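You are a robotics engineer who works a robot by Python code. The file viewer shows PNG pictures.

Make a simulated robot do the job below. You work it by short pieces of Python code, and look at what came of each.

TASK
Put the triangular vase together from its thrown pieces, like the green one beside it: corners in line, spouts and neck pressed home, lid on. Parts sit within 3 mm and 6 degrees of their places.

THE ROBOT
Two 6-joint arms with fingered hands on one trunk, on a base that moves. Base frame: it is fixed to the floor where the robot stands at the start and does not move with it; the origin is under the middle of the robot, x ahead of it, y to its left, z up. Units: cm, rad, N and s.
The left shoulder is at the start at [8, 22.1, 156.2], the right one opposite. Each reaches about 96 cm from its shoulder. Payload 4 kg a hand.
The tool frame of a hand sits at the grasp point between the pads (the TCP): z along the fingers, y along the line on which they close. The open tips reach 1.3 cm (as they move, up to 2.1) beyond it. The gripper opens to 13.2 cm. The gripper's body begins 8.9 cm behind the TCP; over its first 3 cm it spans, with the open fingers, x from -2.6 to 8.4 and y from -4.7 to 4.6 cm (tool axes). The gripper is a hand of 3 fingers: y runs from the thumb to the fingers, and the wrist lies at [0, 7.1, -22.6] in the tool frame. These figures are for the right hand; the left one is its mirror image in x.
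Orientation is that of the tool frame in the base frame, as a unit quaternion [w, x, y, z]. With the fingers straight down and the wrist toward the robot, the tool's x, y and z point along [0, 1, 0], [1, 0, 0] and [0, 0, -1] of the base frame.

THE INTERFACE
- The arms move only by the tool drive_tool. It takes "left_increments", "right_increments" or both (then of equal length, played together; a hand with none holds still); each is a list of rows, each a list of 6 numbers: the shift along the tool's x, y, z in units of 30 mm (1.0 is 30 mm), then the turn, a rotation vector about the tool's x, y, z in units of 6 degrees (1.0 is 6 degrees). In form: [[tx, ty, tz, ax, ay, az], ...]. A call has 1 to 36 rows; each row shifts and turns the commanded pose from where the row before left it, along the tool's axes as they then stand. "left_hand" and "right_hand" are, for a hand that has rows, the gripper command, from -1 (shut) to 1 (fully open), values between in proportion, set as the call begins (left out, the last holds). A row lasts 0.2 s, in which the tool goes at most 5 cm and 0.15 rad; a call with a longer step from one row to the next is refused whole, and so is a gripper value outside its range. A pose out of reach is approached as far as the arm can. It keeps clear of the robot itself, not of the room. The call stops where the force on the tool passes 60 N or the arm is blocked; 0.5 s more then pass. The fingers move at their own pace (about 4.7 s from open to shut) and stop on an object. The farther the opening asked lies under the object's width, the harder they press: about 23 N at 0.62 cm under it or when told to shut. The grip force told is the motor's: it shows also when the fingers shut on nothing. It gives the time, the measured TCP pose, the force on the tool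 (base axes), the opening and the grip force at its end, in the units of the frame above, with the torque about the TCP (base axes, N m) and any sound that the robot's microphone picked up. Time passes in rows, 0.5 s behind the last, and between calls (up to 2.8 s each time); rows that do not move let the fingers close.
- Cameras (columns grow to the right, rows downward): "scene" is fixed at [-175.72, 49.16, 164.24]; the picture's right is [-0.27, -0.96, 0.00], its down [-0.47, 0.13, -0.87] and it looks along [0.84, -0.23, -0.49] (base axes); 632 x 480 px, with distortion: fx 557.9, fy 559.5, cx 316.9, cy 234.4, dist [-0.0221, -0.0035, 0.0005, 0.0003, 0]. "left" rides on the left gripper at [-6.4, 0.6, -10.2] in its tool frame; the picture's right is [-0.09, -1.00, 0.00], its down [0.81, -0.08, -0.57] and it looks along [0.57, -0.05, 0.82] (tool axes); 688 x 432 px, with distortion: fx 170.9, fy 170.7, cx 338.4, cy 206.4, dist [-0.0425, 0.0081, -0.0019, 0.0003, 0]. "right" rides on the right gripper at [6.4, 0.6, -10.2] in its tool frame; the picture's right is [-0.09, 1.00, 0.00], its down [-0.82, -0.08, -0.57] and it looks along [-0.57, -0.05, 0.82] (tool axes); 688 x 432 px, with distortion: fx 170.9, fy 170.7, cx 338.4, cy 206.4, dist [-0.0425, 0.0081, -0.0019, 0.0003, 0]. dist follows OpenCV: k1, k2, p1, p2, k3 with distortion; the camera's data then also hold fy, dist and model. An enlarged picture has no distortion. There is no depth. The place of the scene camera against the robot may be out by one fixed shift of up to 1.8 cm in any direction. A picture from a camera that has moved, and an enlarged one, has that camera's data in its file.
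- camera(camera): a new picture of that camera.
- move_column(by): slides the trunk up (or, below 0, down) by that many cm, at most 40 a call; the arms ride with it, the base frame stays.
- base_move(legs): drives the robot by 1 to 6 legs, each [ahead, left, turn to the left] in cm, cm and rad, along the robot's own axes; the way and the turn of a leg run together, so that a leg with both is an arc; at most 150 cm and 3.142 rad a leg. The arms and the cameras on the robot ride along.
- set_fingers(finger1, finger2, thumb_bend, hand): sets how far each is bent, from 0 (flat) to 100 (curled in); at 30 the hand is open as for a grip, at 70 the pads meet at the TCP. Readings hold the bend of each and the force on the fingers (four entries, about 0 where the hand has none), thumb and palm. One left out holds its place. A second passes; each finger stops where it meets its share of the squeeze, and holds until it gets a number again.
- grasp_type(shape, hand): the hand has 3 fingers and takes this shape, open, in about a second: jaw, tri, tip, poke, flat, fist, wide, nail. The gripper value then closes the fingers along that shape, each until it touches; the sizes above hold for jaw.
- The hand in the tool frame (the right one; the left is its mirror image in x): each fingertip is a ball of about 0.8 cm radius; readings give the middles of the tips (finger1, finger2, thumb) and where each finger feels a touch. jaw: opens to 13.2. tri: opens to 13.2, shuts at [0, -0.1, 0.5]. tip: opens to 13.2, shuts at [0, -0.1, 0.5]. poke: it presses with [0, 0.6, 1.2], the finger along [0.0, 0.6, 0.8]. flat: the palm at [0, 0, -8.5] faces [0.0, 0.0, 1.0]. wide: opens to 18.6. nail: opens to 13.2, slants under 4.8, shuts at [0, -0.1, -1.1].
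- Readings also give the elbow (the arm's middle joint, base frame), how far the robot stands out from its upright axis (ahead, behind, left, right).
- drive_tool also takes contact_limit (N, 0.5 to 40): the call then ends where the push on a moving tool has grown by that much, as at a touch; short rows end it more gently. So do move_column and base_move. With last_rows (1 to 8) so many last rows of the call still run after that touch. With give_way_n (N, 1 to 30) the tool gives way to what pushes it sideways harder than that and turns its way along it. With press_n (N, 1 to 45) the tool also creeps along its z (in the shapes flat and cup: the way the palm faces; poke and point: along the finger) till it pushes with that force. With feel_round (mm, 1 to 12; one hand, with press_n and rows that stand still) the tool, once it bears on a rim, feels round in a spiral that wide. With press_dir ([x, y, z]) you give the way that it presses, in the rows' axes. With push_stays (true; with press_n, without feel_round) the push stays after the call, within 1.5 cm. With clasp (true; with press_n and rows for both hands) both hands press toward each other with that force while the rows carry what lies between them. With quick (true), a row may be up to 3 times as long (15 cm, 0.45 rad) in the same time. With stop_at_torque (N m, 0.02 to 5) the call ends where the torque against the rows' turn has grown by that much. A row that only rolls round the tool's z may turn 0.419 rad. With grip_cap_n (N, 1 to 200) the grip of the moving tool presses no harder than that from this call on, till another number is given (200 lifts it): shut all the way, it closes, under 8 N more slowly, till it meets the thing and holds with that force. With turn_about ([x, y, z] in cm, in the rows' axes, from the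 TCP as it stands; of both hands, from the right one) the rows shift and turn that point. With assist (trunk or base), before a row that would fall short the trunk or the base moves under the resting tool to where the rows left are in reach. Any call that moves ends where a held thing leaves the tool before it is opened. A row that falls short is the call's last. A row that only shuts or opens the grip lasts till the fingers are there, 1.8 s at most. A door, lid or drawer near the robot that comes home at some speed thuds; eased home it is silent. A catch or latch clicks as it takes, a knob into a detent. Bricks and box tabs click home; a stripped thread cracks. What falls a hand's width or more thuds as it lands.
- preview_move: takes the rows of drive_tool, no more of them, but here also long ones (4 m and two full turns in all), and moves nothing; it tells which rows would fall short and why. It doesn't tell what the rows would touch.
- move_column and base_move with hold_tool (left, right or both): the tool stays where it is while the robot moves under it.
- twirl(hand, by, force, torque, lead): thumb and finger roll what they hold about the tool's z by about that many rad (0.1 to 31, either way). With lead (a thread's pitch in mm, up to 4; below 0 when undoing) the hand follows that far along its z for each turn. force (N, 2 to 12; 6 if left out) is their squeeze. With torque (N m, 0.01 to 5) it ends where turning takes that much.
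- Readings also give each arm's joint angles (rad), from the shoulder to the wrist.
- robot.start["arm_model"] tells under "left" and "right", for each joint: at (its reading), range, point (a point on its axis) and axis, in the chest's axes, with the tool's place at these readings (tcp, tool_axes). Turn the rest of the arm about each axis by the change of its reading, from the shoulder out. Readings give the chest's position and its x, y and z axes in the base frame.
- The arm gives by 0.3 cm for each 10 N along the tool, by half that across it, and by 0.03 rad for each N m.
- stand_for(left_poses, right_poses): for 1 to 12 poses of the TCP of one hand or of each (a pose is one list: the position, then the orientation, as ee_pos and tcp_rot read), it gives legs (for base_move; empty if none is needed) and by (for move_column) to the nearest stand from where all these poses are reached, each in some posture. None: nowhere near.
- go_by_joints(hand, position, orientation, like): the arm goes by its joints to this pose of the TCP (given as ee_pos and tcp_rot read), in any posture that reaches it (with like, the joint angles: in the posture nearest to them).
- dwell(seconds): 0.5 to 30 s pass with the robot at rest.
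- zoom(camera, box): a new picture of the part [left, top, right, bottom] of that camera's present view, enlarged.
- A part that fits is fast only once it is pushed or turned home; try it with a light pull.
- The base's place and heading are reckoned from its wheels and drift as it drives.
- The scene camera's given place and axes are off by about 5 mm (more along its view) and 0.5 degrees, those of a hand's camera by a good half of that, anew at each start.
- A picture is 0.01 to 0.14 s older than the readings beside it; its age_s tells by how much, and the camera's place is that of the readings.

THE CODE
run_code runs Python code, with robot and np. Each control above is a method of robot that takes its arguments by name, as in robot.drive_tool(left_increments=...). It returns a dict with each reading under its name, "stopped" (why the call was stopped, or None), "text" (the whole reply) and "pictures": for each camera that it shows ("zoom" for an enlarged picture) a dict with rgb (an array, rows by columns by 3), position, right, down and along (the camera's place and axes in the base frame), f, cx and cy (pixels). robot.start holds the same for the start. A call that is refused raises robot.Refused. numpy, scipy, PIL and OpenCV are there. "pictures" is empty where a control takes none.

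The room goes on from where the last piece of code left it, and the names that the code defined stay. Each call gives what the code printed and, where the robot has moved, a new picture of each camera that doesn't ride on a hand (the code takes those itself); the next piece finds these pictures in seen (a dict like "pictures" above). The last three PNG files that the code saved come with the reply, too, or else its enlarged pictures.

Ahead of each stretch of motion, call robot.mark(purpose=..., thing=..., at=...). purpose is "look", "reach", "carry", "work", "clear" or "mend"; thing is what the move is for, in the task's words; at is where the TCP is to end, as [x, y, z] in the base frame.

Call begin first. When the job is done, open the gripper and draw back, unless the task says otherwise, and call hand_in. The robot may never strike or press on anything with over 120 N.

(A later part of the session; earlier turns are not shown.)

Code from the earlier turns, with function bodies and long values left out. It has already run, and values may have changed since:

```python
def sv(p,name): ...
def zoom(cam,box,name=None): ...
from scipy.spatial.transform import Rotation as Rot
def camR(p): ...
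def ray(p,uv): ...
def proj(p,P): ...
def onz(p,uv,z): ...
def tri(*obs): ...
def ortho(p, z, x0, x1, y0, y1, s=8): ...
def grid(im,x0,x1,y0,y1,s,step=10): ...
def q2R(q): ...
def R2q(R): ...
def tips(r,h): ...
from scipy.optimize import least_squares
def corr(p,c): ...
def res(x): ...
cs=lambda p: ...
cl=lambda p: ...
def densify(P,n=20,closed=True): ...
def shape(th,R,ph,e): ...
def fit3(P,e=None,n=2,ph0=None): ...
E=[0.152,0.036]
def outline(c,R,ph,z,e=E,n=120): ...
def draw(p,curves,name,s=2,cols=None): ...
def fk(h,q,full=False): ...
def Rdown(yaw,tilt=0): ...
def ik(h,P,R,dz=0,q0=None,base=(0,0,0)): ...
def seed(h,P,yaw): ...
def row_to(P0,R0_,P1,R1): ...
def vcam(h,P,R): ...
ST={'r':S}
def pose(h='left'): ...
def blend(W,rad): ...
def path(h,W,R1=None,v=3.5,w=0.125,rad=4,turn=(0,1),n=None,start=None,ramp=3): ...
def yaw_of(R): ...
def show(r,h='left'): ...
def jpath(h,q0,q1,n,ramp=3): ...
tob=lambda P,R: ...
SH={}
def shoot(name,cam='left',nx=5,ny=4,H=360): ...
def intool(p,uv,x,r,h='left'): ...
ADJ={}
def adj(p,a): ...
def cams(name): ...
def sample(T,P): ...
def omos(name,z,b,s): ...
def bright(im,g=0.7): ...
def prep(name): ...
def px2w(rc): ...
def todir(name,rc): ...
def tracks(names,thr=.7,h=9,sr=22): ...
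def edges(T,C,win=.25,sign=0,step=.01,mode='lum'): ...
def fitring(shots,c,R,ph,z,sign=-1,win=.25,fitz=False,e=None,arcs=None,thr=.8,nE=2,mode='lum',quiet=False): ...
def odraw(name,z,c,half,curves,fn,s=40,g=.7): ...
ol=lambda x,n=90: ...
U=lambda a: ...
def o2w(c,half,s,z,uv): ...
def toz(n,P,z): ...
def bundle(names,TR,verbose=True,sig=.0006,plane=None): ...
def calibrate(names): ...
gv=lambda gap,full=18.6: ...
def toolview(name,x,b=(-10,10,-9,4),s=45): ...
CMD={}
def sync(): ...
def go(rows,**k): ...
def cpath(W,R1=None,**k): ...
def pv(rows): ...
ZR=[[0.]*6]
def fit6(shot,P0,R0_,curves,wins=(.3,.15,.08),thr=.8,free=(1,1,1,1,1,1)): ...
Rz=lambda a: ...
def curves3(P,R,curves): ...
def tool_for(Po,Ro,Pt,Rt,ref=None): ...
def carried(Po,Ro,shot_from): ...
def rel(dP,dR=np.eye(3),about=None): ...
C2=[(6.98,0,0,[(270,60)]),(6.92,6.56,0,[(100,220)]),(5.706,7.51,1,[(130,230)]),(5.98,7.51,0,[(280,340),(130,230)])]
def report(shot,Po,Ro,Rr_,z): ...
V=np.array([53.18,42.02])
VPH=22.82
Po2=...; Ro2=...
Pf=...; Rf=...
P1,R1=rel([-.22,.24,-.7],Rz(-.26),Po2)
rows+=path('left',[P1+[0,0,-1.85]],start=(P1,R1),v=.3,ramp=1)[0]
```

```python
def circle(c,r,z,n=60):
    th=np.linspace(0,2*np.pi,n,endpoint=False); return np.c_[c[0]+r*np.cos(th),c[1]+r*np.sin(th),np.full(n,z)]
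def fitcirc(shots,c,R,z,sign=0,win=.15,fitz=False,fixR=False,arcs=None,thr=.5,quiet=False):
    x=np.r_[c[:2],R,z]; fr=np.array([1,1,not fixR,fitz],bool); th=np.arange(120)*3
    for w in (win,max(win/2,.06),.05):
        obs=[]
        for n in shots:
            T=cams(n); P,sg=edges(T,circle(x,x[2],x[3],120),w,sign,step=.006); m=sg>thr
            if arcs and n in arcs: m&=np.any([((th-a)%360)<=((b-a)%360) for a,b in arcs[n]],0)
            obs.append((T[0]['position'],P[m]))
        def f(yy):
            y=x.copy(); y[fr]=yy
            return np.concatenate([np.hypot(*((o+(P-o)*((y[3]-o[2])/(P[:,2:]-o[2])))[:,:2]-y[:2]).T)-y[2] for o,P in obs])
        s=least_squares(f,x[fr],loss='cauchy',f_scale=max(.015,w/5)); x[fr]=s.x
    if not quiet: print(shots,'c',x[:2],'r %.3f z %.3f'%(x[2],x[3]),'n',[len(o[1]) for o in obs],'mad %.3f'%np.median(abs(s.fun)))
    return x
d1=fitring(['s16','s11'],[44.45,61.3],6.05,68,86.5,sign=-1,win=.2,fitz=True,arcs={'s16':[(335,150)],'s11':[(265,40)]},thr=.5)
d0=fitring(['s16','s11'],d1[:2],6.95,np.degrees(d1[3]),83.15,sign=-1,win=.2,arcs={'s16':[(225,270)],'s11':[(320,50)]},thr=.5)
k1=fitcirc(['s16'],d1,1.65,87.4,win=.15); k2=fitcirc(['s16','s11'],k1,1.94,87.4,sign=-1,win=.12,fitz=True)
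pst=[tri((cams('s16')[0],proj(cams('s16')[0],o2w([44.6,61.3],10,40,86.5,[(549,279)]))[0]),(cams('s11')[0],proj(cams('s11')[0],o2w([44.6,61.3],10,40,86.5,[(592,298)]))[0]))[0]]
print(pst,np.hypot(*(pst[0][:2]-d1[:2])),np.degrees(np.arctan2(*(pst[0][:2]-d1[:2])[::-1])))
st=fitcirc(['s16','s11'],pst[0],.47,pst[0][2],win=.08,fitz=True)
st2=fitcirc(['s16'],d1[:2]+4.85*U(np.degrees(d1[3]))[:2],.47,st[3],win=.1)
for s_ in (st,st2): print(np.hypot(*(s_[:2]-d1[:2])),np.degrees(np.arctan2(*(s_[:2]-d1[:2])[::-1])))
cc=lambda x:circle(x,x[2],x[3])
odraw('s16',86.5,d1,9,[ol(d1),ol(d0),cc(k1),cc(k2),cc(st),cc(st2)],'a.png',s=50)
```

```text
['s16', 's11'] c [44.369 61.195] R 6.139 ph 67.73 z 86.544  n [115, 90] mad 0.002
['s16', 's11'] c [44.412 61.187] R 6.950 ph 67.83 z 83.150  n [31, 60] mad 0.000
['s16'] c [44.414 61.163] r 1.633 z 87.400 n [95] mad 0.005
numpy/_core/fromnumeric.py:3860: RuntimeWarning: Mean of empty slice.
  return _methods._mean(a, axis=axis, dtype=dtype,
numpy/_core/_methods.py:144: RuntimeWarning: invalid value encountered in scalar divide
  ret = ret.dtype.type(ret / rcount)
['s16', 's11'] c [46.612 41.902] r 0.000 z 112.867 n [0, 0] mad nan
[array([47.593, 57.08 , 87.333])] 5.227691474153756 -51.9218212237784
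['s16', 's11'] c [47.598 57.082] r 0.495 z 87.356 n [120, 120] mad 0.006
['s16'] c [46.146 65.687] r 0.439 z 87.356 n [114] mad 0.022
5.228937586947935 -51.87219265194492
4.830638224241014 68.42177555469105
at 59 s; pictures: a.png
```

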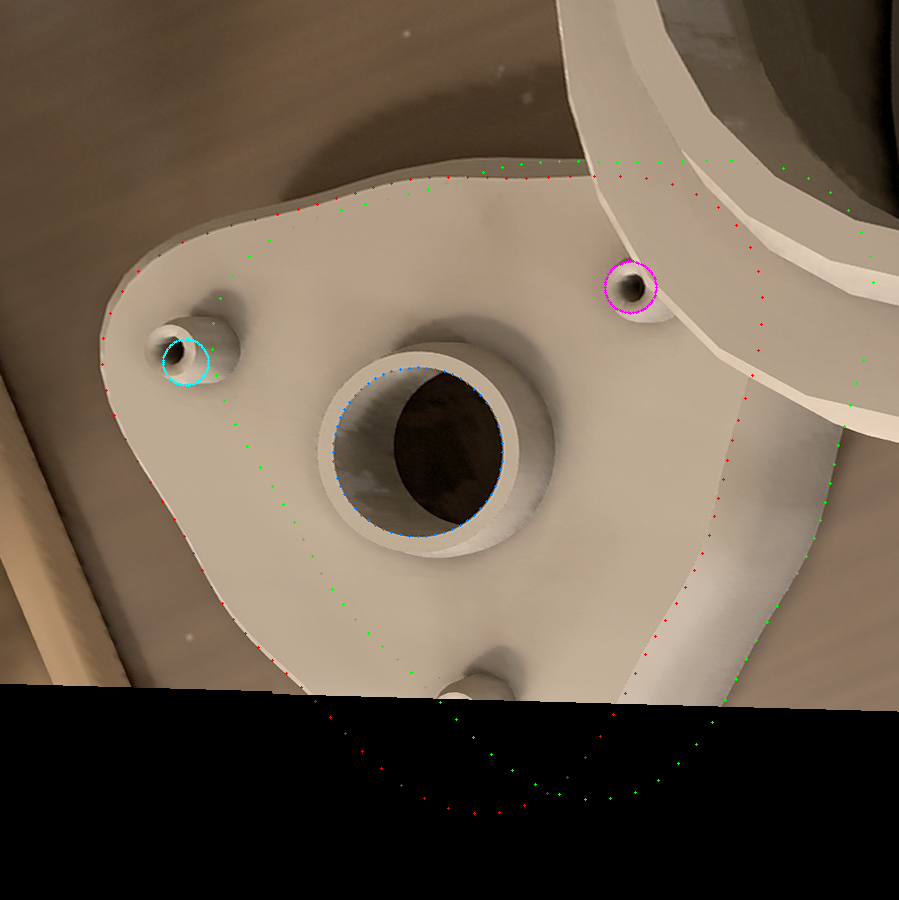

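```python
G3=np.r_[44.39,61.19,86.1]+0.6*U(-52.2)
P,R=CMD['p']
robot.mark(purpose='clear',thing='upper ring',at=[float(P[0]),float(P[1]),107.0])
rows=cpath([np.r_[P[:2],107.6],np.r_[G3[:2]+[-.3,.6],107.2],np.r_[G3[:2],92]],Rdown(-52.2),v=3.0,rad=[3,5],turn=(.4,1),ramp=3)
if pv(rows):
    r=go(ZR,left_hand=gv(15.8))
    shoot('s17')
    if r['left_gripper_force']<2 and r['left_finger_gap']>15:
        robot.mark(purpose='reach',thing='shoulder piece of the vase',at=[float(v) for v in G3])
        r=go(rows+ZR)
        shoot('s18'); sv(SH['s18']['full'],'a.png')
```

```text
16 every row is in reach
t 61.4 stop None | pos [52.83, 41.58, 103.03] yaw -97.22 z [ 0.004 -0.006 -1.   ] | F [0.2, -0.1, -0.7] T [0.01, -0.03, 0.04] | gap 15.88 grip 0.1 [0.0, 0.0, 0.0, 0.0, 0.1, 0.0]
   tips [[-1.24, 8.76, -0.28], [1.12, 8.68, -0.18], [0.02, -8.8, -0.34]] q [0.084, -0.211, 0.0, 2.094, -0.7, -1.745, -1.838] chest [11.9, 14.7, 156.23]
    {'left_mean force': [0.13, 0.14, -0.4], 'right_mean force': [-0.2, 0.04, 0.01], "left joints allow a turn about the tool's z of": [1.047, -0.349]}
   meas-cmd [-0.1  -0.01 -0.03] [ 0.002  0.002 -0.008]
t 65.4 stop None | pos [44.67, 60.86, 92.02] yaw -52.44 z [-0.003  0.001 -1.   ] | F [0.8, 0.1, 0.3] T [0.0, -0.01, 0.03] | gap 15.88 grip 0.0 [0.1, 0.0, 0.0, 0.1, 0.0, 0.1]
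   tips [[-1.24, 8.76, -0.28], [1.12, 8.68, -0.18], [0.02, -8.8, -0.34]] q [0.742, -0.133, 0.0, 1.696, -0.7, -1.581, -1.545] chest [11.9, 14.75, 156.23]
    {"left joints allow a turn about the tool's z of": [1.222, -0.698]}
   meas-cmd [-0.088  0.144  0.02 ] [ 0.001  0.003 -0.004]
at 65 s; pictures: scene, a.png
```

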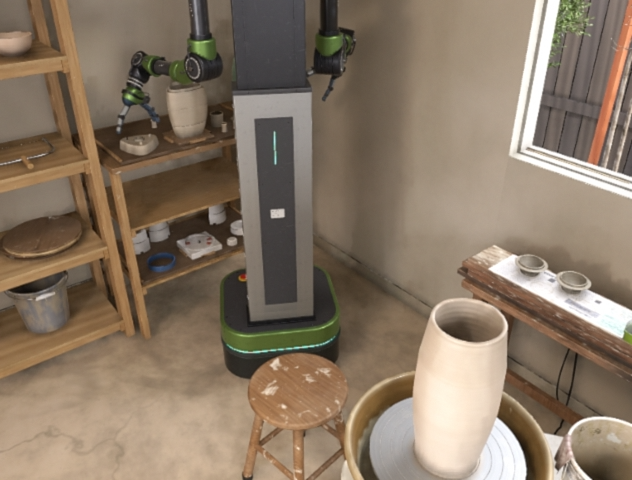

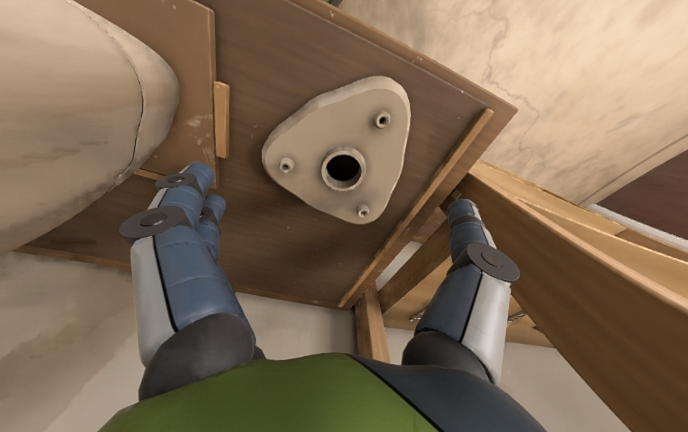

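```python
C3=[(6.14,3.39,0,[(245,90),(130,230)]),(6.95,0,-1,[(130,230)]),(1.93,4.2,0,None,[0])]
Po,Ro=fit6('s18',[44.39,61.19,83.15],Rz(67.8),C3,wins=(.25,.15,.08),free=(1,1,1,0,0,1),thr=.4)
odraw('s18',86.5,Po,9,curves3(Po,Ro,C3),'b.png',s=45)
sync()
G3=np.r_[(Po[:2]+[44.39,61.19])/2,86.08]+0.6*U(-52.2)
rows=cpath([G3+[0,0,3],G3],Rdown(-52.2),v=1.6,turn=(0,.6),ramp=2)
if np.linalg.norm(Po[:2]-[44.39,61.19])<.3 and pv(rows):
    r=go(rows,left_hand=gv(14.8))
    r=go(ZR*4,left_hand=-1)
    shoot('s19'); sv(SH['s19']['full'],'a.png'); G0=zoom('left',[160,0,480,290])
    Po,Ro=fit6('s19',Po,Ro,C3,wins=(.25,.15),free=(1,1,1,0,0,1),thr=.4)
    Po,Ro=fit6('s19',Po,Ro,C3,wins=(.12,.08),thr=.4); report('s19',Po,Ro,6.14,3.39)
    odraw('s19',86.5,Po,9,curves3(Po,Ro,C3),'c.png',s=45)
```

```text
s18 P [44.317 60.989 83.387] ph 68.45 axis [0. 0. 1.] n [191, 67, 237] mad [0.063, 0.037, 0.008]
6 every row is in reach
t 67.0 stop None | pos [44.71, 60.63, 86.07] yaw -52.19 z [-0.005  0.002 -1.   ] | F [0.6, 0.4, 0.7] T [0.01, -0.04, 0.0] | gap 14.87 grip 0.0 [0.0, 0.0, 0.0, 0.0, 0.0, 0.1]
   tips [[-1.2, 8.26, 0.08], [1.21, 8.16, 0.08], [-0.08, -8.29, -0.08]] q [0.738, -0.099, 0.0, 1.491, -0.707, -1.459, -1.426] chest [11.9, 14.76, 156.23]
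    {"left joints allow a turn about the tool's z of": [1.222, -1.222]}
   meas-cmd [-0.011  0.015 -0.01 ] [0.002 0.005 0.   ]
t 68.8 stop None | pos [44.66, 60.72, 86.18] yaw -51.93 z [-0.003  0.003 -1.   ] | F [-2.2, 0.2, 3.4] T [-0.04, -0.05, 0.07] | gap 12.81 grip 23.6 [11.1, 10.1, 0.0, 0.1, 22.7, 0.0]
   tips [[-1.2, 7.18, 0.46], [1.21, 7.21, 0.6], [0.01, -7.17, 0.44]] q [0.738, -0.099, 0.0, 1.494, -0.705, -1.461, -1.426] chest [11.78, 14.69, 156.13]
    {'left_mean force': [-0.63, 0.13, 1.1], 'left_touch': [[-0.87, 6.66, 0.72], [0.92, 6.73, 0.61], [0.09, -6.64, 0.38]], 'right_mean force': [0.05, -0.04, 0.06], "left joints allow a turn about the tool's z of": [1.222, -1.222]}
   meas-cmd [-0.061  0.105  0.1  ] [0.003 0.003 0.005]
s19 P [44.384 61.224 83.158] ph 67.65 axis [0. 0. 1.] n [203, 67, 236] mad [0.051, 0.007, 0.016]
s19 P [44.36  61.223 83.166] ph 67.62 axis [0.01 0.   1.  ] n [202, 67, 236] mad [0.021, 0.01, 0.011]
obj in tool [ 0.076 -0.568  3.016] axis [ 0.008  0.001 -1.   ]
  tip: z over edge -0.83, out 0.76, ang -129.0
  tip: z over edge -0.95, out 0.74, ang -111.4
  tip: z over edge -0.82, out 1.14, ang 61.2
at 69 s; pictures: scene, b.png, a.png, c.png
```

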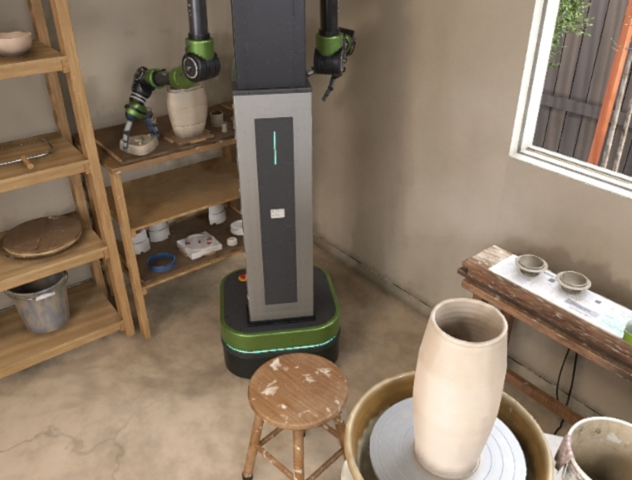

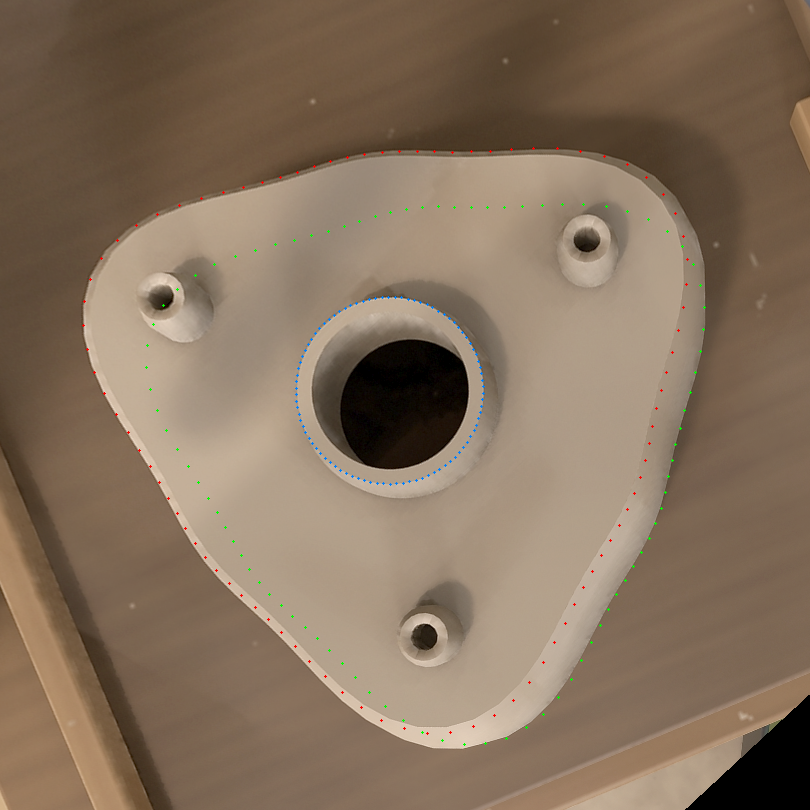

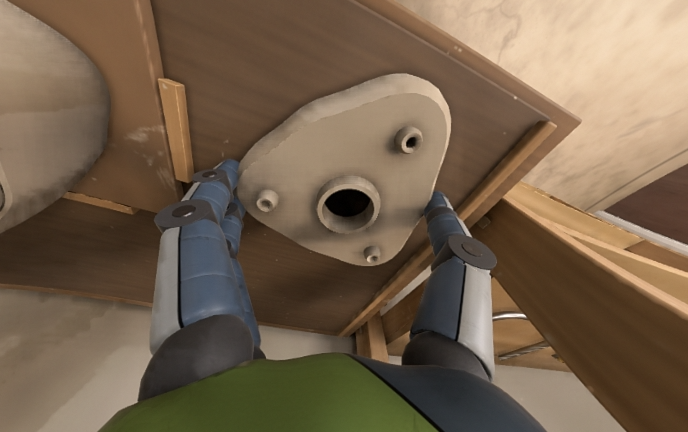

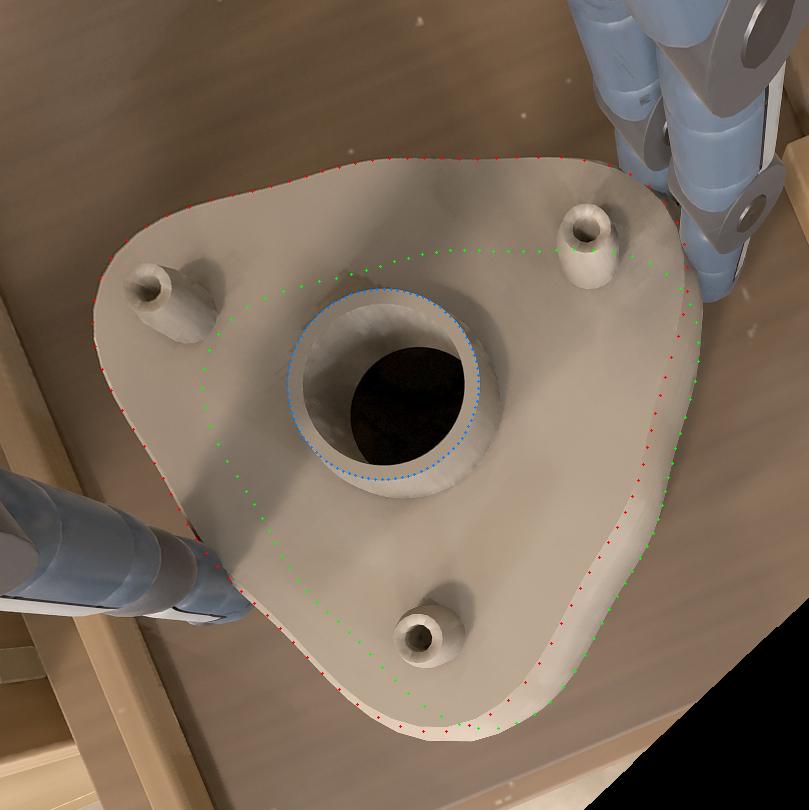

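```python
calibrate(['s0','s1','s2','s6','s10','s11','s13','s17','s18','s19'])
ph=67.75
d1=fitring(['s19','s11'],[44.38,61.19],6.13,ph,86.54,sign=-1,win=.1,fitz=True,arcs={'s19':[(325,112)],'s11':[(265,290),(320,40)]},thr=.5)
k1=fitcirc(['s17','s18','s19'],d1,1.64,87.35,win=.08,fitz=True); k2=fitcirc(['s17','s18','s19'],k1,1.93,k1[3],win=.08,fitz=True)
STB=[fitcirc(['s18','s19'],k2[:2]+5.2*U(ph+120*k)[:2],.45,k2[3],win=.06) for k in range(3)]
STBi=[fitcirc(['s18','s19'],k2[:2]+5.2*U(ph+120*k)[:2],.26,k2[3],win=.06) for k in range(3)]
for s_ in STB+STBi: print(np.hypot(*(s_[:2]-k2[:2])).round(3),np.degrees(np.arctan2(*(s_[:2]-k2[:2])[::-1])).round(2))
Pv,Rv=fit6('s17',np.r_[V,96.6],Rz(VPH),C2,wins=(.25,.15),free=(1,1,1,0,0,1),thr=.4)
Pv,Rv=fit6('s17',Pv,Rv,C2[1:],wins=(.1,.08),thr=.4)
odraw('s19',86.5,d1,9,[ol(d1),cc(k1),cc(k2)]+[cc(s)[::3] for s in STB+STBi],'a.png',s=50)
odraw('s17',103.5,V,10,curves3(Pv,Rv,C2[1:]),'b.png',s=40)
```

```text
cal [ 0.006 -0.027  0.364] [ 1.066 -0.458 -0.716] sd [0.026 0.029 0.039] [0.484 0.645 0.846] drift [ 0.136  0.048 -0.001] n 196 [ 70  95 108  61  53  62  36  61  44  38] med mrad 0.097
s0 [-0.004 -0.027 -0.081] [-0.637  0.206  0.375]
s1 [ 0.008  0.028 -0.04 ] [-0.055 -0.103 -0.304]
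s2 [-0.015 -0.047 -0.01 ] [-1.725  0.377  0.19 ]
s6 [ 0.047 -0.003  0.026] [-0.2   -1.153 -0.6  ]
s10 [ 0.005 -0.02   0.009] [-0.198 -0.741 -0.581]
s11 [0.003 0.102 0.002] [ 0.487 -0.382  0.109]
s13 [-0.076 -0.056  0.1  ] [-0.083  0.3   -0.12 ]
s17 [ 0.013 -0.055 -0.042] [0.951 1.166 0.081]
s18 [ 0.062  0.101 -0.046] [ 0.059  1.125 -0.194]
s19 [-0.043 -0.022  0.033] [-0.644 -1.153  0.893]
board 83.151 0.007 50 free 83.26
['s19', 's11'] c [44.344 61.196] R 6.184 ph 67.86 z 86.527  n [98, 70] mad 0.010
['s17', 's18', 's19'] c [44.439 61.161] r 1.634 z 87.347 n [93, 85, 82] mad 0.010
['s17', 's18', 's19'] c [44.439 61.154] r 1.949 z 87.348 n [120, 120, 113] mad 0.010
['s18', 's19'] c [46.399 65.951] r 0.491 z 87.348 n [120, 119] mad 0.012
['s18', 's19'] c [39.287 60.445] r 0.497 z 87.348 n [120, 119] mad 0.009
['s18', 's19'] c [47.619 57.045] r 0.497 z 87.348 n [120, 120] mad 0.011
['s18', 's19'] c [46.369 65.952] r 0.252 z 87.348 n [113, 120] mad 0.017
['s18', 's19'] c [39.278 60.436] r 0.271 z 87.348 n [116, 117] mad 0.012
['s18', 's19'] c [47.579 57.062] r 0.250 z 87.348 n [114, 119] mad 0.024
5.182 67.78
5.201 -172.16
5.196 -52.26
5.172 68.09
5.211 -172.08
5.158 -52.5
s17 P [53.141 42.005 96.735] ph 23.14 axis [0. 0. 1.] n [79, 80, 59, 104] mad [0.14, 0.019, 0.014, 0.004]
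s17 P [53.18  41.997 96.709] ph 22.95 axis [-0.006  0.004  1.   ] n [80, 58, 107] mad [0.011, 0.01, 0.003]
at 69 s; pictures: a.png, b.png
```

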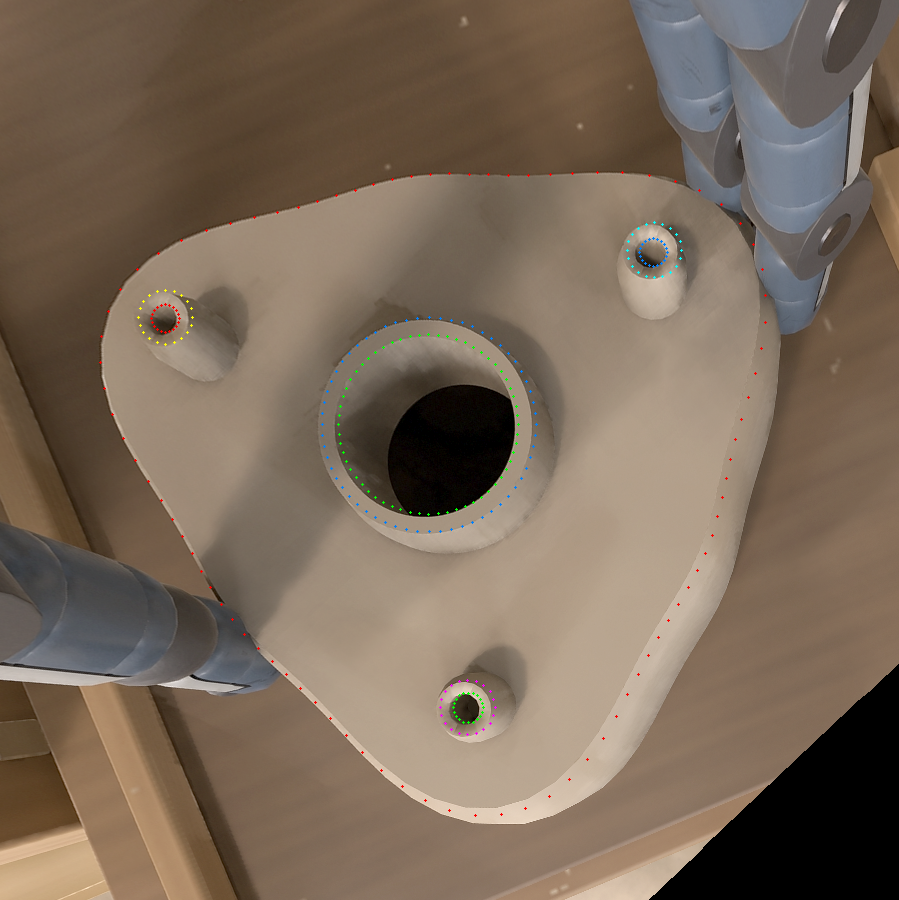

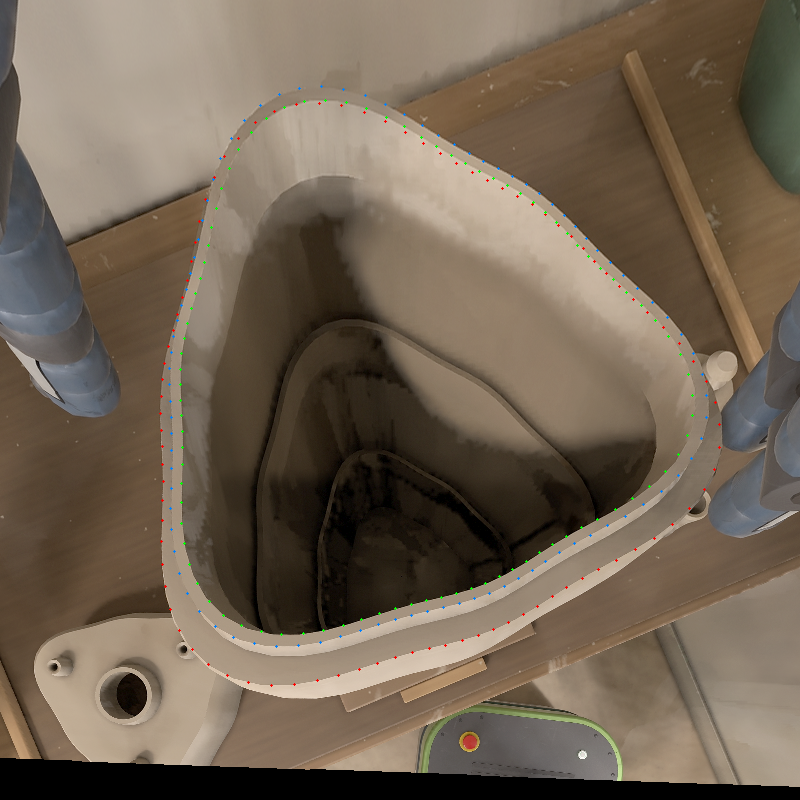

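```python
def cv_(c): 
    c=list(c)+[None]*(6-len(c)); return c[0],c[1],c[2],c[3],(E if c[4] is None else c[4]),(np.zeros(2) if c[5] is None else np.array(c[5]))
def curves3(P,R,curves): return [P+outline(off,Rr_,0,z,ee,n=90 if Rr_>1.2 else 20)@R.T for Rr_,z,_,_,ee,off in map(cv_,curves)]
def fit6(shot,P0,R0_,curves,wins=(.3,.15,.08),thr=.8,free=(1,1,1,1,1,1),quiet=False):
    T=cams(shot); o=T[0]['position']; P0=np.array(P0,float); fr=np.array(free,bool)
    for w in wins:
        obs=[]
        for (Rr_,z,sign,arcs,ee,off) in map(cv_,curves):
            N=240 if Rr_>3 else 120 if Rr_>.7 else 40; th=np.arange(N)*360/N
            C=P0+outline(off,Rr_,0,z,ee,n=N)@R0_.T; Pm,sg=edges(T,C,w,sign); m=sg>thr
            if arcs: m&=np.any([((th-a)%360)<=((b-a)%360) for a,b in arcs],0)
            obs.append((Rr_,z,Pm[m],ee,off))
        def f(yy):
            y=np.zeros(6); y[fr]=yy; R=Rot.from_rotvec(y[3:]).as_matrix()@R0_; P=P0+y[:3]; oo=R.T@(o-P); out=[]
            for Rr_,z,Pm,ee,off in obs:
                Q=(Pm-P)@R; Q=(oo+(Q-oo)*((z-oo[2])/(Q[:,2:]-oo[2])))[:,:2]-off; out.append(np.hypot(Q[:,0],Q[:,1])-shape(np.arctan2(Q[:,1],Q[:,0]),Rr_,0,ee))
            return np.concatenate(out)
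        s=least_squares(f,np.zeros(fr.sum()),loss='cauchy',f_scale=max(.02,w/6)); y=np.zeros(6); y[fr]=s.x
        P0=P0+y[:3]; R0_=Rot.from_rotvec(y[3:]).as_matrix()@R0_
    k=np.cumsum([len(x[2]) for x in obs])[:-1]; ST['mad']=np.median(abs(s.fun))
    if not quiet: print(shot,'P',P0,'ph %.2f'%np.degrees(np.arctan2(R0_[1,0],R0_[0,0])),'axis',R0_[:,2],'n',[len(x[2]) for x in obs],'mad',[np.median(abs(v)).round(3).item() for v in np.split(s.fun,k) if len(v)])
    return P0,R0_
def carried(Po,Ro,a,b):
    A,B_=cams(a)[0],cams(b)[0]; D=camR(B_)@camR(A).T
    return B_['position']+D@(Po-A['position']),D@Ro
C3=[(6.16,3.39,0,[(258,40),(95,215)]),(1.949,4.2,0,None,[0]),(1.634,4.2,0,None,[0])]+[(.495,4.2,0,None,[0],5.195*U(120*k)[:2]) for k in range(3)]
Po,Ro=fit6('s19',[44.41,61.23,83.15],Rz(67.75),C3,wins=(.08,.06),thr=.4)
V=np.array([53.14,42.02]); VPH=22.9
Ph,Rh=tool_for(Po,Ro,np.r_[V,105.2],Rz(VPH)); print(Ph,yaw_of(Rh))
P,R=CMD['p']
rows=cpath([P+[0,0,1.2]],n=3,ramp=1)[:2]+[[0,0,-.8/3,0,0,0]]
Pq=P+sum(R@np.array(w[:3])*3 for w in rows)
rows+=path('left',[np.r_[P[:2]+[-1.2,2.2],Ph[2]+1.8],np.r_[Ph[:2],Ph[2]+1.6],Ph],Rh,v=2.5,rad=[4,3],turn=(.2,.9),ramp=2,start=(Pq,R))[0]
if pv(rows):
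    r=go(rows+ZR)
    shoot('s20'); sv(SH['s20']['full'],'a.png'); zoom('scene',[150,55,230,116],'b.png'); zoom('right',[465,65,555,155],'c.png')
    Pg,Rg=carried(Po,Ro,'s19','s20')
    Po2,Ro2=fit6('s20',Pg,Rg,C3,wins=(.1,.08,.06),thr=.4); print(Po2-Pg)
```

```text
s19 P [44.417 61.277 83.093] ph 67.96 axis [ 0.005 -0.001  1.   ] n [174, 118, 80, 39, 40, 40] mad [0.011, 0.014, 0.018, 0.018, 0.038, 0.035]
[ 52.907  41.468 108.289] -96.99178228752662
23 every row is in reach
t 74.0 stop None | pos [52.89, 41.56, 108.28] yaw -97.00 z [-0.002  0.006 -1.   ] | F [-0.7, 0.3, -3.0] T [-0.04, 0.02, -0.01] | gap 12.8 grip 22.9 [11.6, 10.2, 0.0, 0.0, 21.8, 0.0]
   tips [[-1.2, 7.18, 0.46], [1.21, 7.21, 0.6], [-0.04, -7.0, 0.55]] q [0.068, -0.166, 0.0, 2.211, -0.744, -1.88, -1.941] chest [11.84, 14.81, 156.31]
    {'left_touch': [[-0.91, 6.74, 0.7], [0.91, 6.95, 0.69], [0.08, -6.51, 0.42]], "left joints allow a turn about the tool's z of": [1.047, -0.175]}
   meas-cmd [-0.017  0.092 -0.009] [ 0.006  0.005 -0.   ]
s20 P [ 53.266  42.164 105.088] ph 23.07 axis [ 0.015 -0.008  1.   ] n [174, 117, 77, 40, 40, 40] mad [0.01, 0.011, 0.02, 0.015, 0.041, 0.031]
[-0.019 -0.024 -0.062]
at 74 s; pictures: scene, a.png, b.png, c.png
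```

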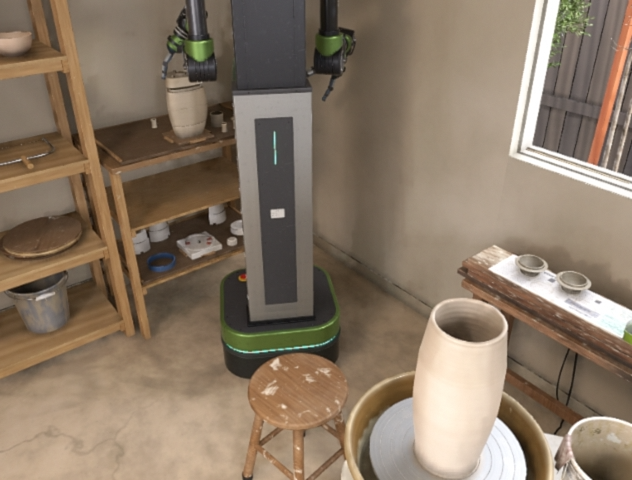

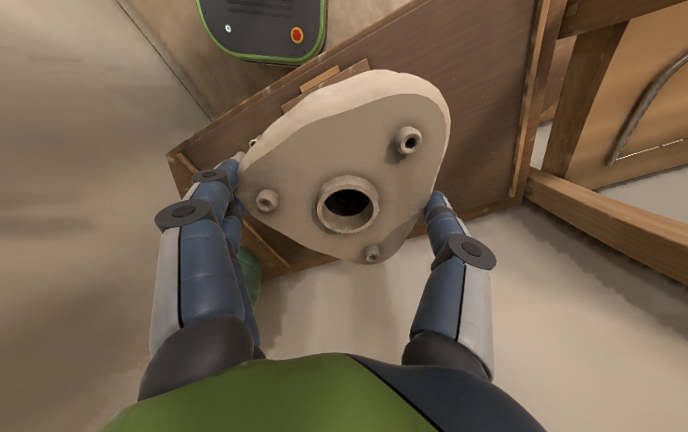

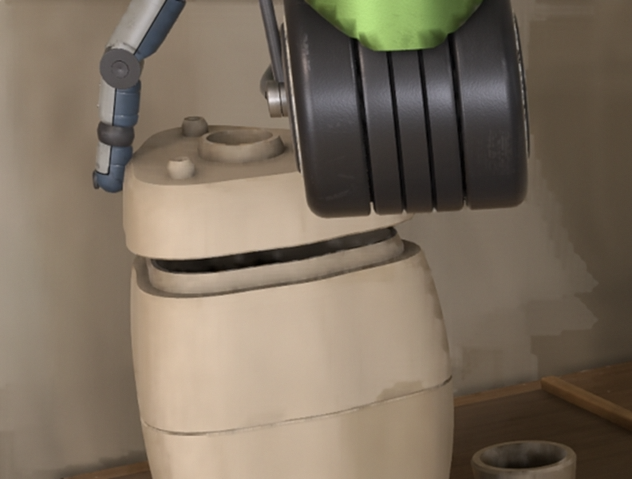

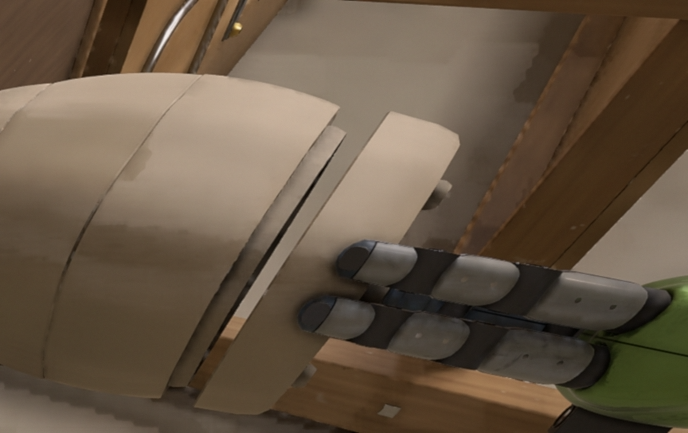

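```python
calibrate(['s0','s1','s2','s6','s10','s11','s17','s18','s19','s20'])
c0=np.array([44.43,61.16])
k2=fitcirc(['s17','s18'],c0,1.95,87.35,win=.06,fitz=True); k1=fitcirc(['s17','s18'],c0,1.635,87.35,win=.06,fitz=True)
for k in range(3):
    s_=fitcirc(['s17','s18'] if k==0 else ['s11','s18'] if k==2 else ['s18'],k2[:2]+5.195*U(67.78+120*k)[:2],.495,k2[3],win=.06,fitz=k!=1); print(np.hypot(*(s_[:2]-k2[:2])).round(3))
d1=fitring(['s17','s18','s11'],k2[:2],6.14,67.78,86.54,sign=0,win=.06,fitz=True,arcs={'s17':[(335,60)],'s11':[(270,40)],'s18':[(170,320)]},thr=.5)
Pv,Rv=fit6('s17',Pv,Rz(VPH),C2[2:],wins=(.1,.08),thr=.4,free=(1,1,1,0,0,1))
Po2,Ro2=fit6('s20',Po2+ADJ['s20'][:3],Ro2,C3,wins=(.08,.06),thr=.4)
odraw('s20',Po2[2]+4.2,Po2,8,curves3(Po2,Ro2,C3),'a.png',s=60)
```

```text
cal [ 0.009 -0.045  0.379] [ 1.168  0.031 -1.107] sd [0.026 0.03  0.039] [0.487 0.652 0.88 ] drift [ 0.14   0.066 -0.001] n 203 [ 71 102 114  67  58  57  64  45  38  74] med mrad 0.09
s0 [-0.012 -0.013 -0.078] [-0.201  0.097  0.428]
s1 [ 0.015  0.015 -0.037] [-0.203 -0.176 -0.38 ]
s2 [-0.022 -0.037 -0.005] [-1.788  0.373  0.284]
s6 [0.038 0.008 0.037] [-0.251 -1.145 -0.51 ]
s10 [ 0.002 -0.036  0.012] [-0.324 -0.677 -0.549]
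s11 [-0.025  0.073  0.014] [ 0.313 -0.537  0.285]
s17 [ 0.026 -0.064 -0.035] [0.814 1.19  0.153]
s18 [ 0.069  0.088 -0.031] [-0.097  0.942 -0.298]
s19 [-0.033 -0.042  0.058] [-0.78  -1.219  0.997]
s20 [-0.059  0.009  0.   ] [ 0.975  1.08  -0.284]
board 83.161 0.009 51 free 83.33
['s17', 's18'] c [44.432 61.131] r 1.947 z 87.355 n [120, 120] mad 0.006
['s17', 's18'] c [44.433 61.133] r 1.635 z 87.361 n [93, 84] mad 0.005
['s17', 's18'] c [46.397 65.941] r 0.492 z 87.339 n [120, 120] mad 0.006
5.196
['s18'] c [39.287 60.42 ] r 0.496 z 87.355 n [120] mad 0.001
5.194
['s11', 's18'] c [47.618 57.025] r 0.495 z 87.346 n [120, 120] mad 0.006
5.197
['s17', 's18', 's11'] c [44.432 61.127] R 6.088 ph 67.79 z 86.568  n [57, 100, 87] mad 0.001
s17 P [53.146 41.984 96.709] ph 23.22 axis [0. 0. 1.] n [60, 107] mad [0.002, 0.001]
s20 P [ 53.183  42.192 105.06 ] ph 23.07 axis [ 0.016 -0.009  1.   ] n [174, 117, 74, 40, 40, 40] mad [0.011, 0.012, 0.02, 0.02, 0.038, 0.023]
at 74 s; pictures: a.png
```

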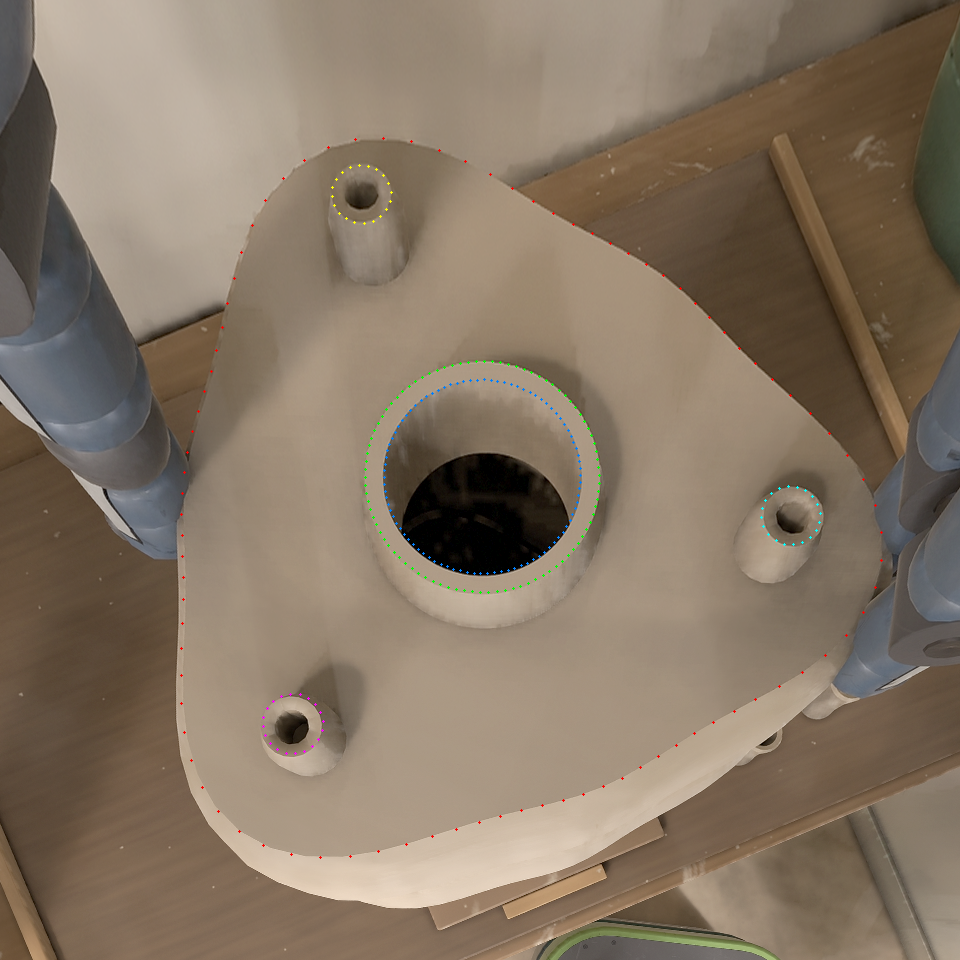

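```python
C3[0]=(6.088,3.41,0,[(110,215)])
Po2,Ro2=fit6('s20',Po2,Rz(23),C3,wins=(.1,.08,.06),thr=.4)
Pv,Rv=fit6('s17',Pv,Rz(VPH),[(5.706,7.51,0,None),(5.98,7.51,0,[(280,20),(130,230)])],wins=(.08,.06),thr=.4)
print('lip',Pv+7.0*Rv[:,2])
def shotz(name,cam,boxes):
    SH[name]=dict(tiles=[zoom(cam,b) for b in boxes],cam=cam,r=ST['r'])
shotz('r20','right',[[465,65,555,155]]); shotz('c20','scene',[[160,65,215,107]])
cur=[outline(V,6.92,np.radians(VPH),103.27)]+curves3(Po2,Ro2,[(6.95,0)])
draw(cams('r20')[0],cur,'a.png'); draw(cams('c20')[0],cur,'b.png')
```

```text
s20 P [ 53.125  42.172 105.125] ph 22.93 axis [ 0.014 -0.004  1.   ] n [70, 119, 80, 40, 40, 40] mad [0.0, 0.001, 0.01, 0.001, 0.0, 0.001]
s17 P [53.132 41.986 96.722] ph 23.22 axis [0.001 0.    1.   ] n [235, 133] mad [0.001, 0.002]
lip [ 53.141  41.989 103.722]
at 74 s; pictures: a.png, b.png
```

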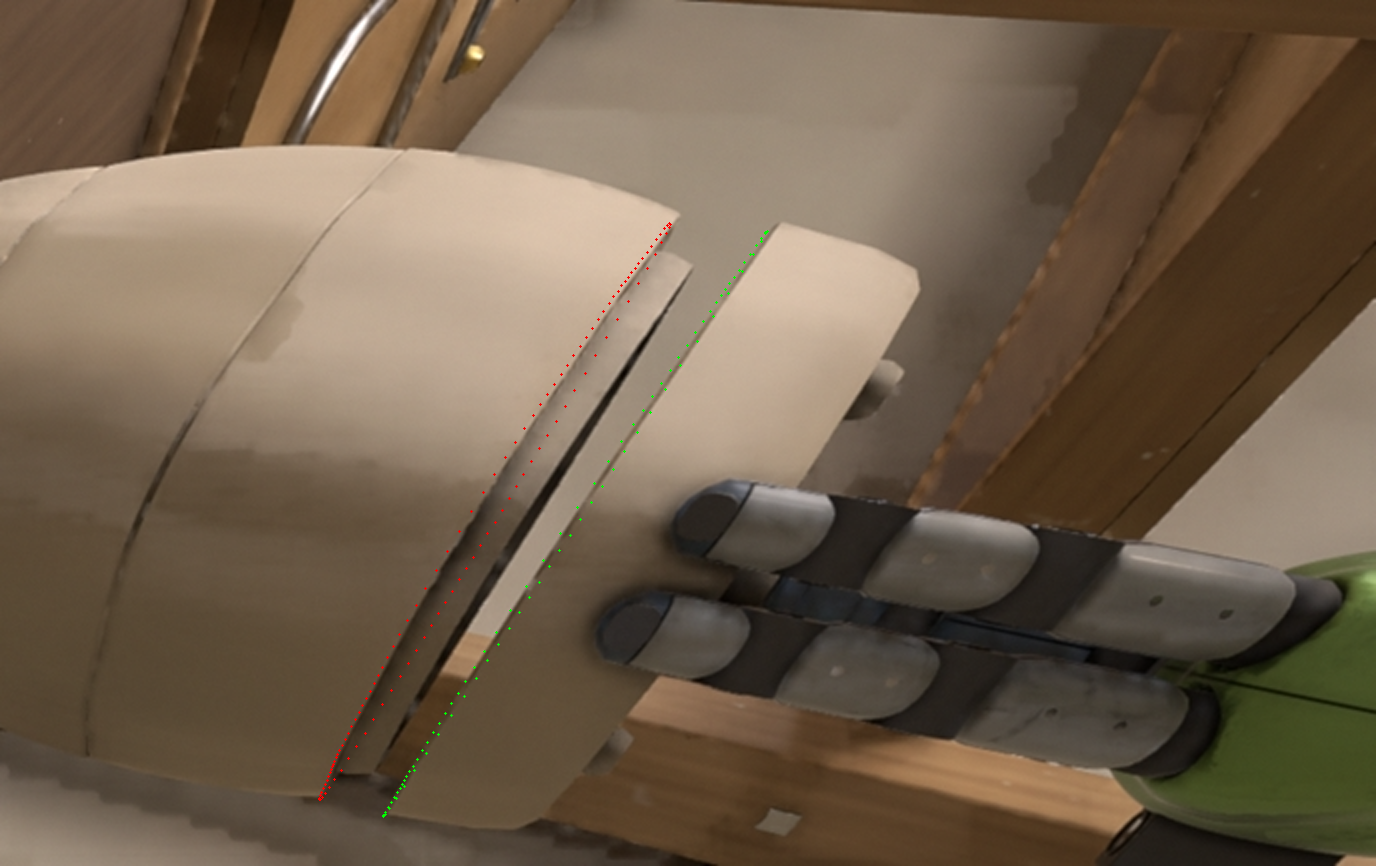

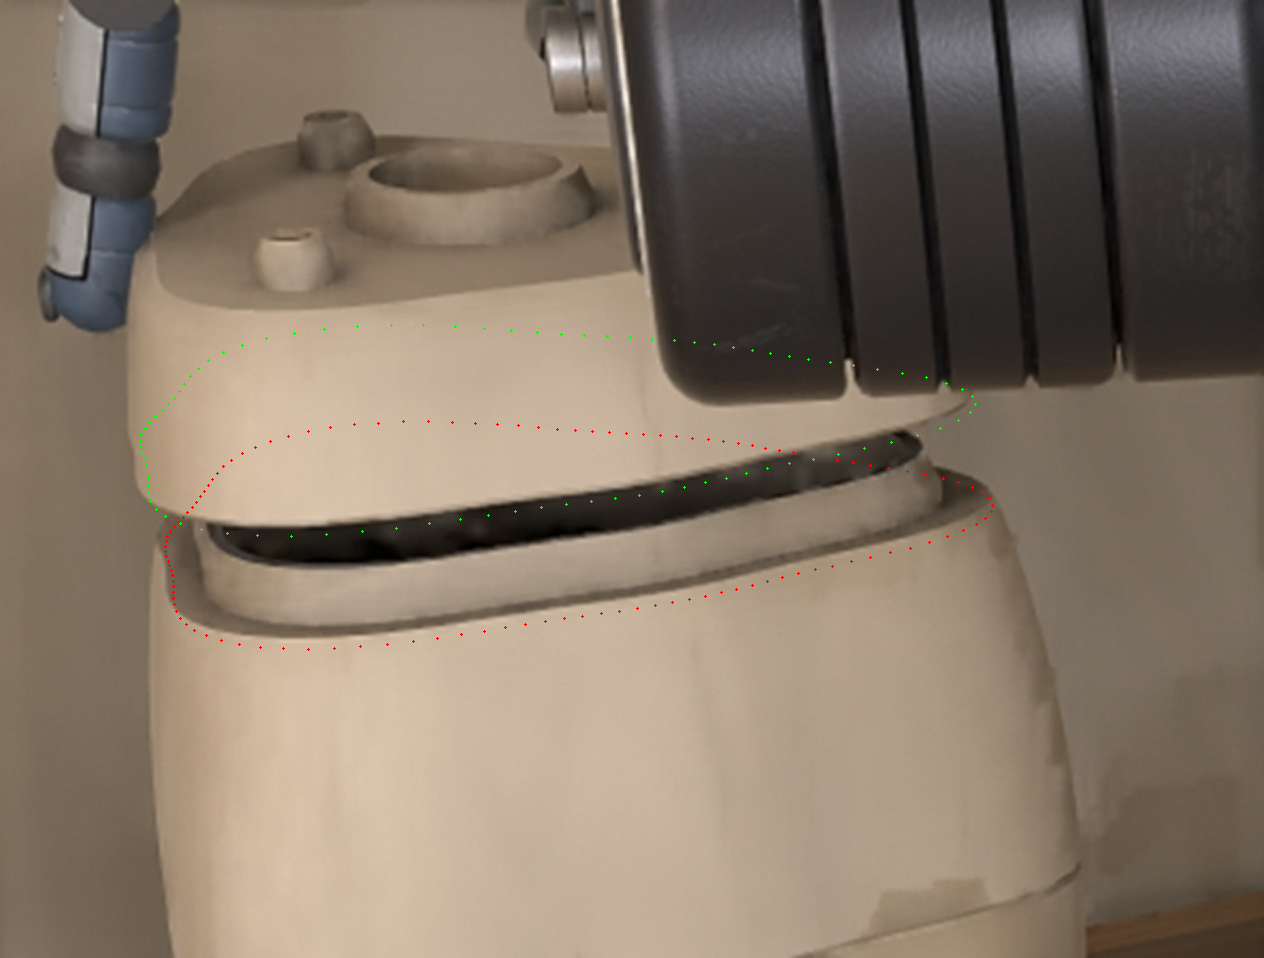

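```python
dR=Rz(23.05)@Ro2.T
P1,R1=rel([.016,-.185,-.5],dR,Po2)
rows=cpath([P1],R1,n=2,ramp=1)
rows+=path('left',[P1+[0,0,-1.7]],start=(P1,R1),v=.3,ramp=1)[0]
r=go(rows,contact_limit=10)
zoom('scene',[150,55,230,116],'b.png'); zoom('right',[465,65,555,155],'c.png');
```

```text
t 76.7 stop stopped in row 9 (left hand): the force on the tool changed by as much as was asked; the commanded pose now lies on the row's line, as far along as the tool got | pos [52.87, 41.11, 106.4] yaw -96.99 z [ 0.02   0.001 -1.   ] | F [-0.9, 0.5, -0.4] T [0.04, 0.03, 0.06] | gap 12.79 grip 23.0 [11.0, 10.2, 0.0, 0.0, 22.1, 0.1]
   tips [[-1.2, 7.18, 0.46], [1.21, 7.21, 0.6], [-0.07, -7.19, 0.37]] q [0.065, -0.192, 0.0, 2.178, -0.726, -1.829, -1.883] chest [11.8, 14.78, 156.3]
    {'left_touch': [[-0.94, 6.71, 0.73], [0.85, 6.74, 0.71], [0.14, -6.51, 0.41]], "left joints allow a turn about the tool's z of": [1.047, -0.175], 'stopped in row 9 (left hand)': "the force on the tool changed by as much as was asked; the commanded pose now lies on the row's line, as far along as the tool got"}
   meas-cmd [-0.008 -0.185  0.313] [ 0.004 -0.002 -0.002]
at 77 s; pictures: scene, b.png, c.png
```

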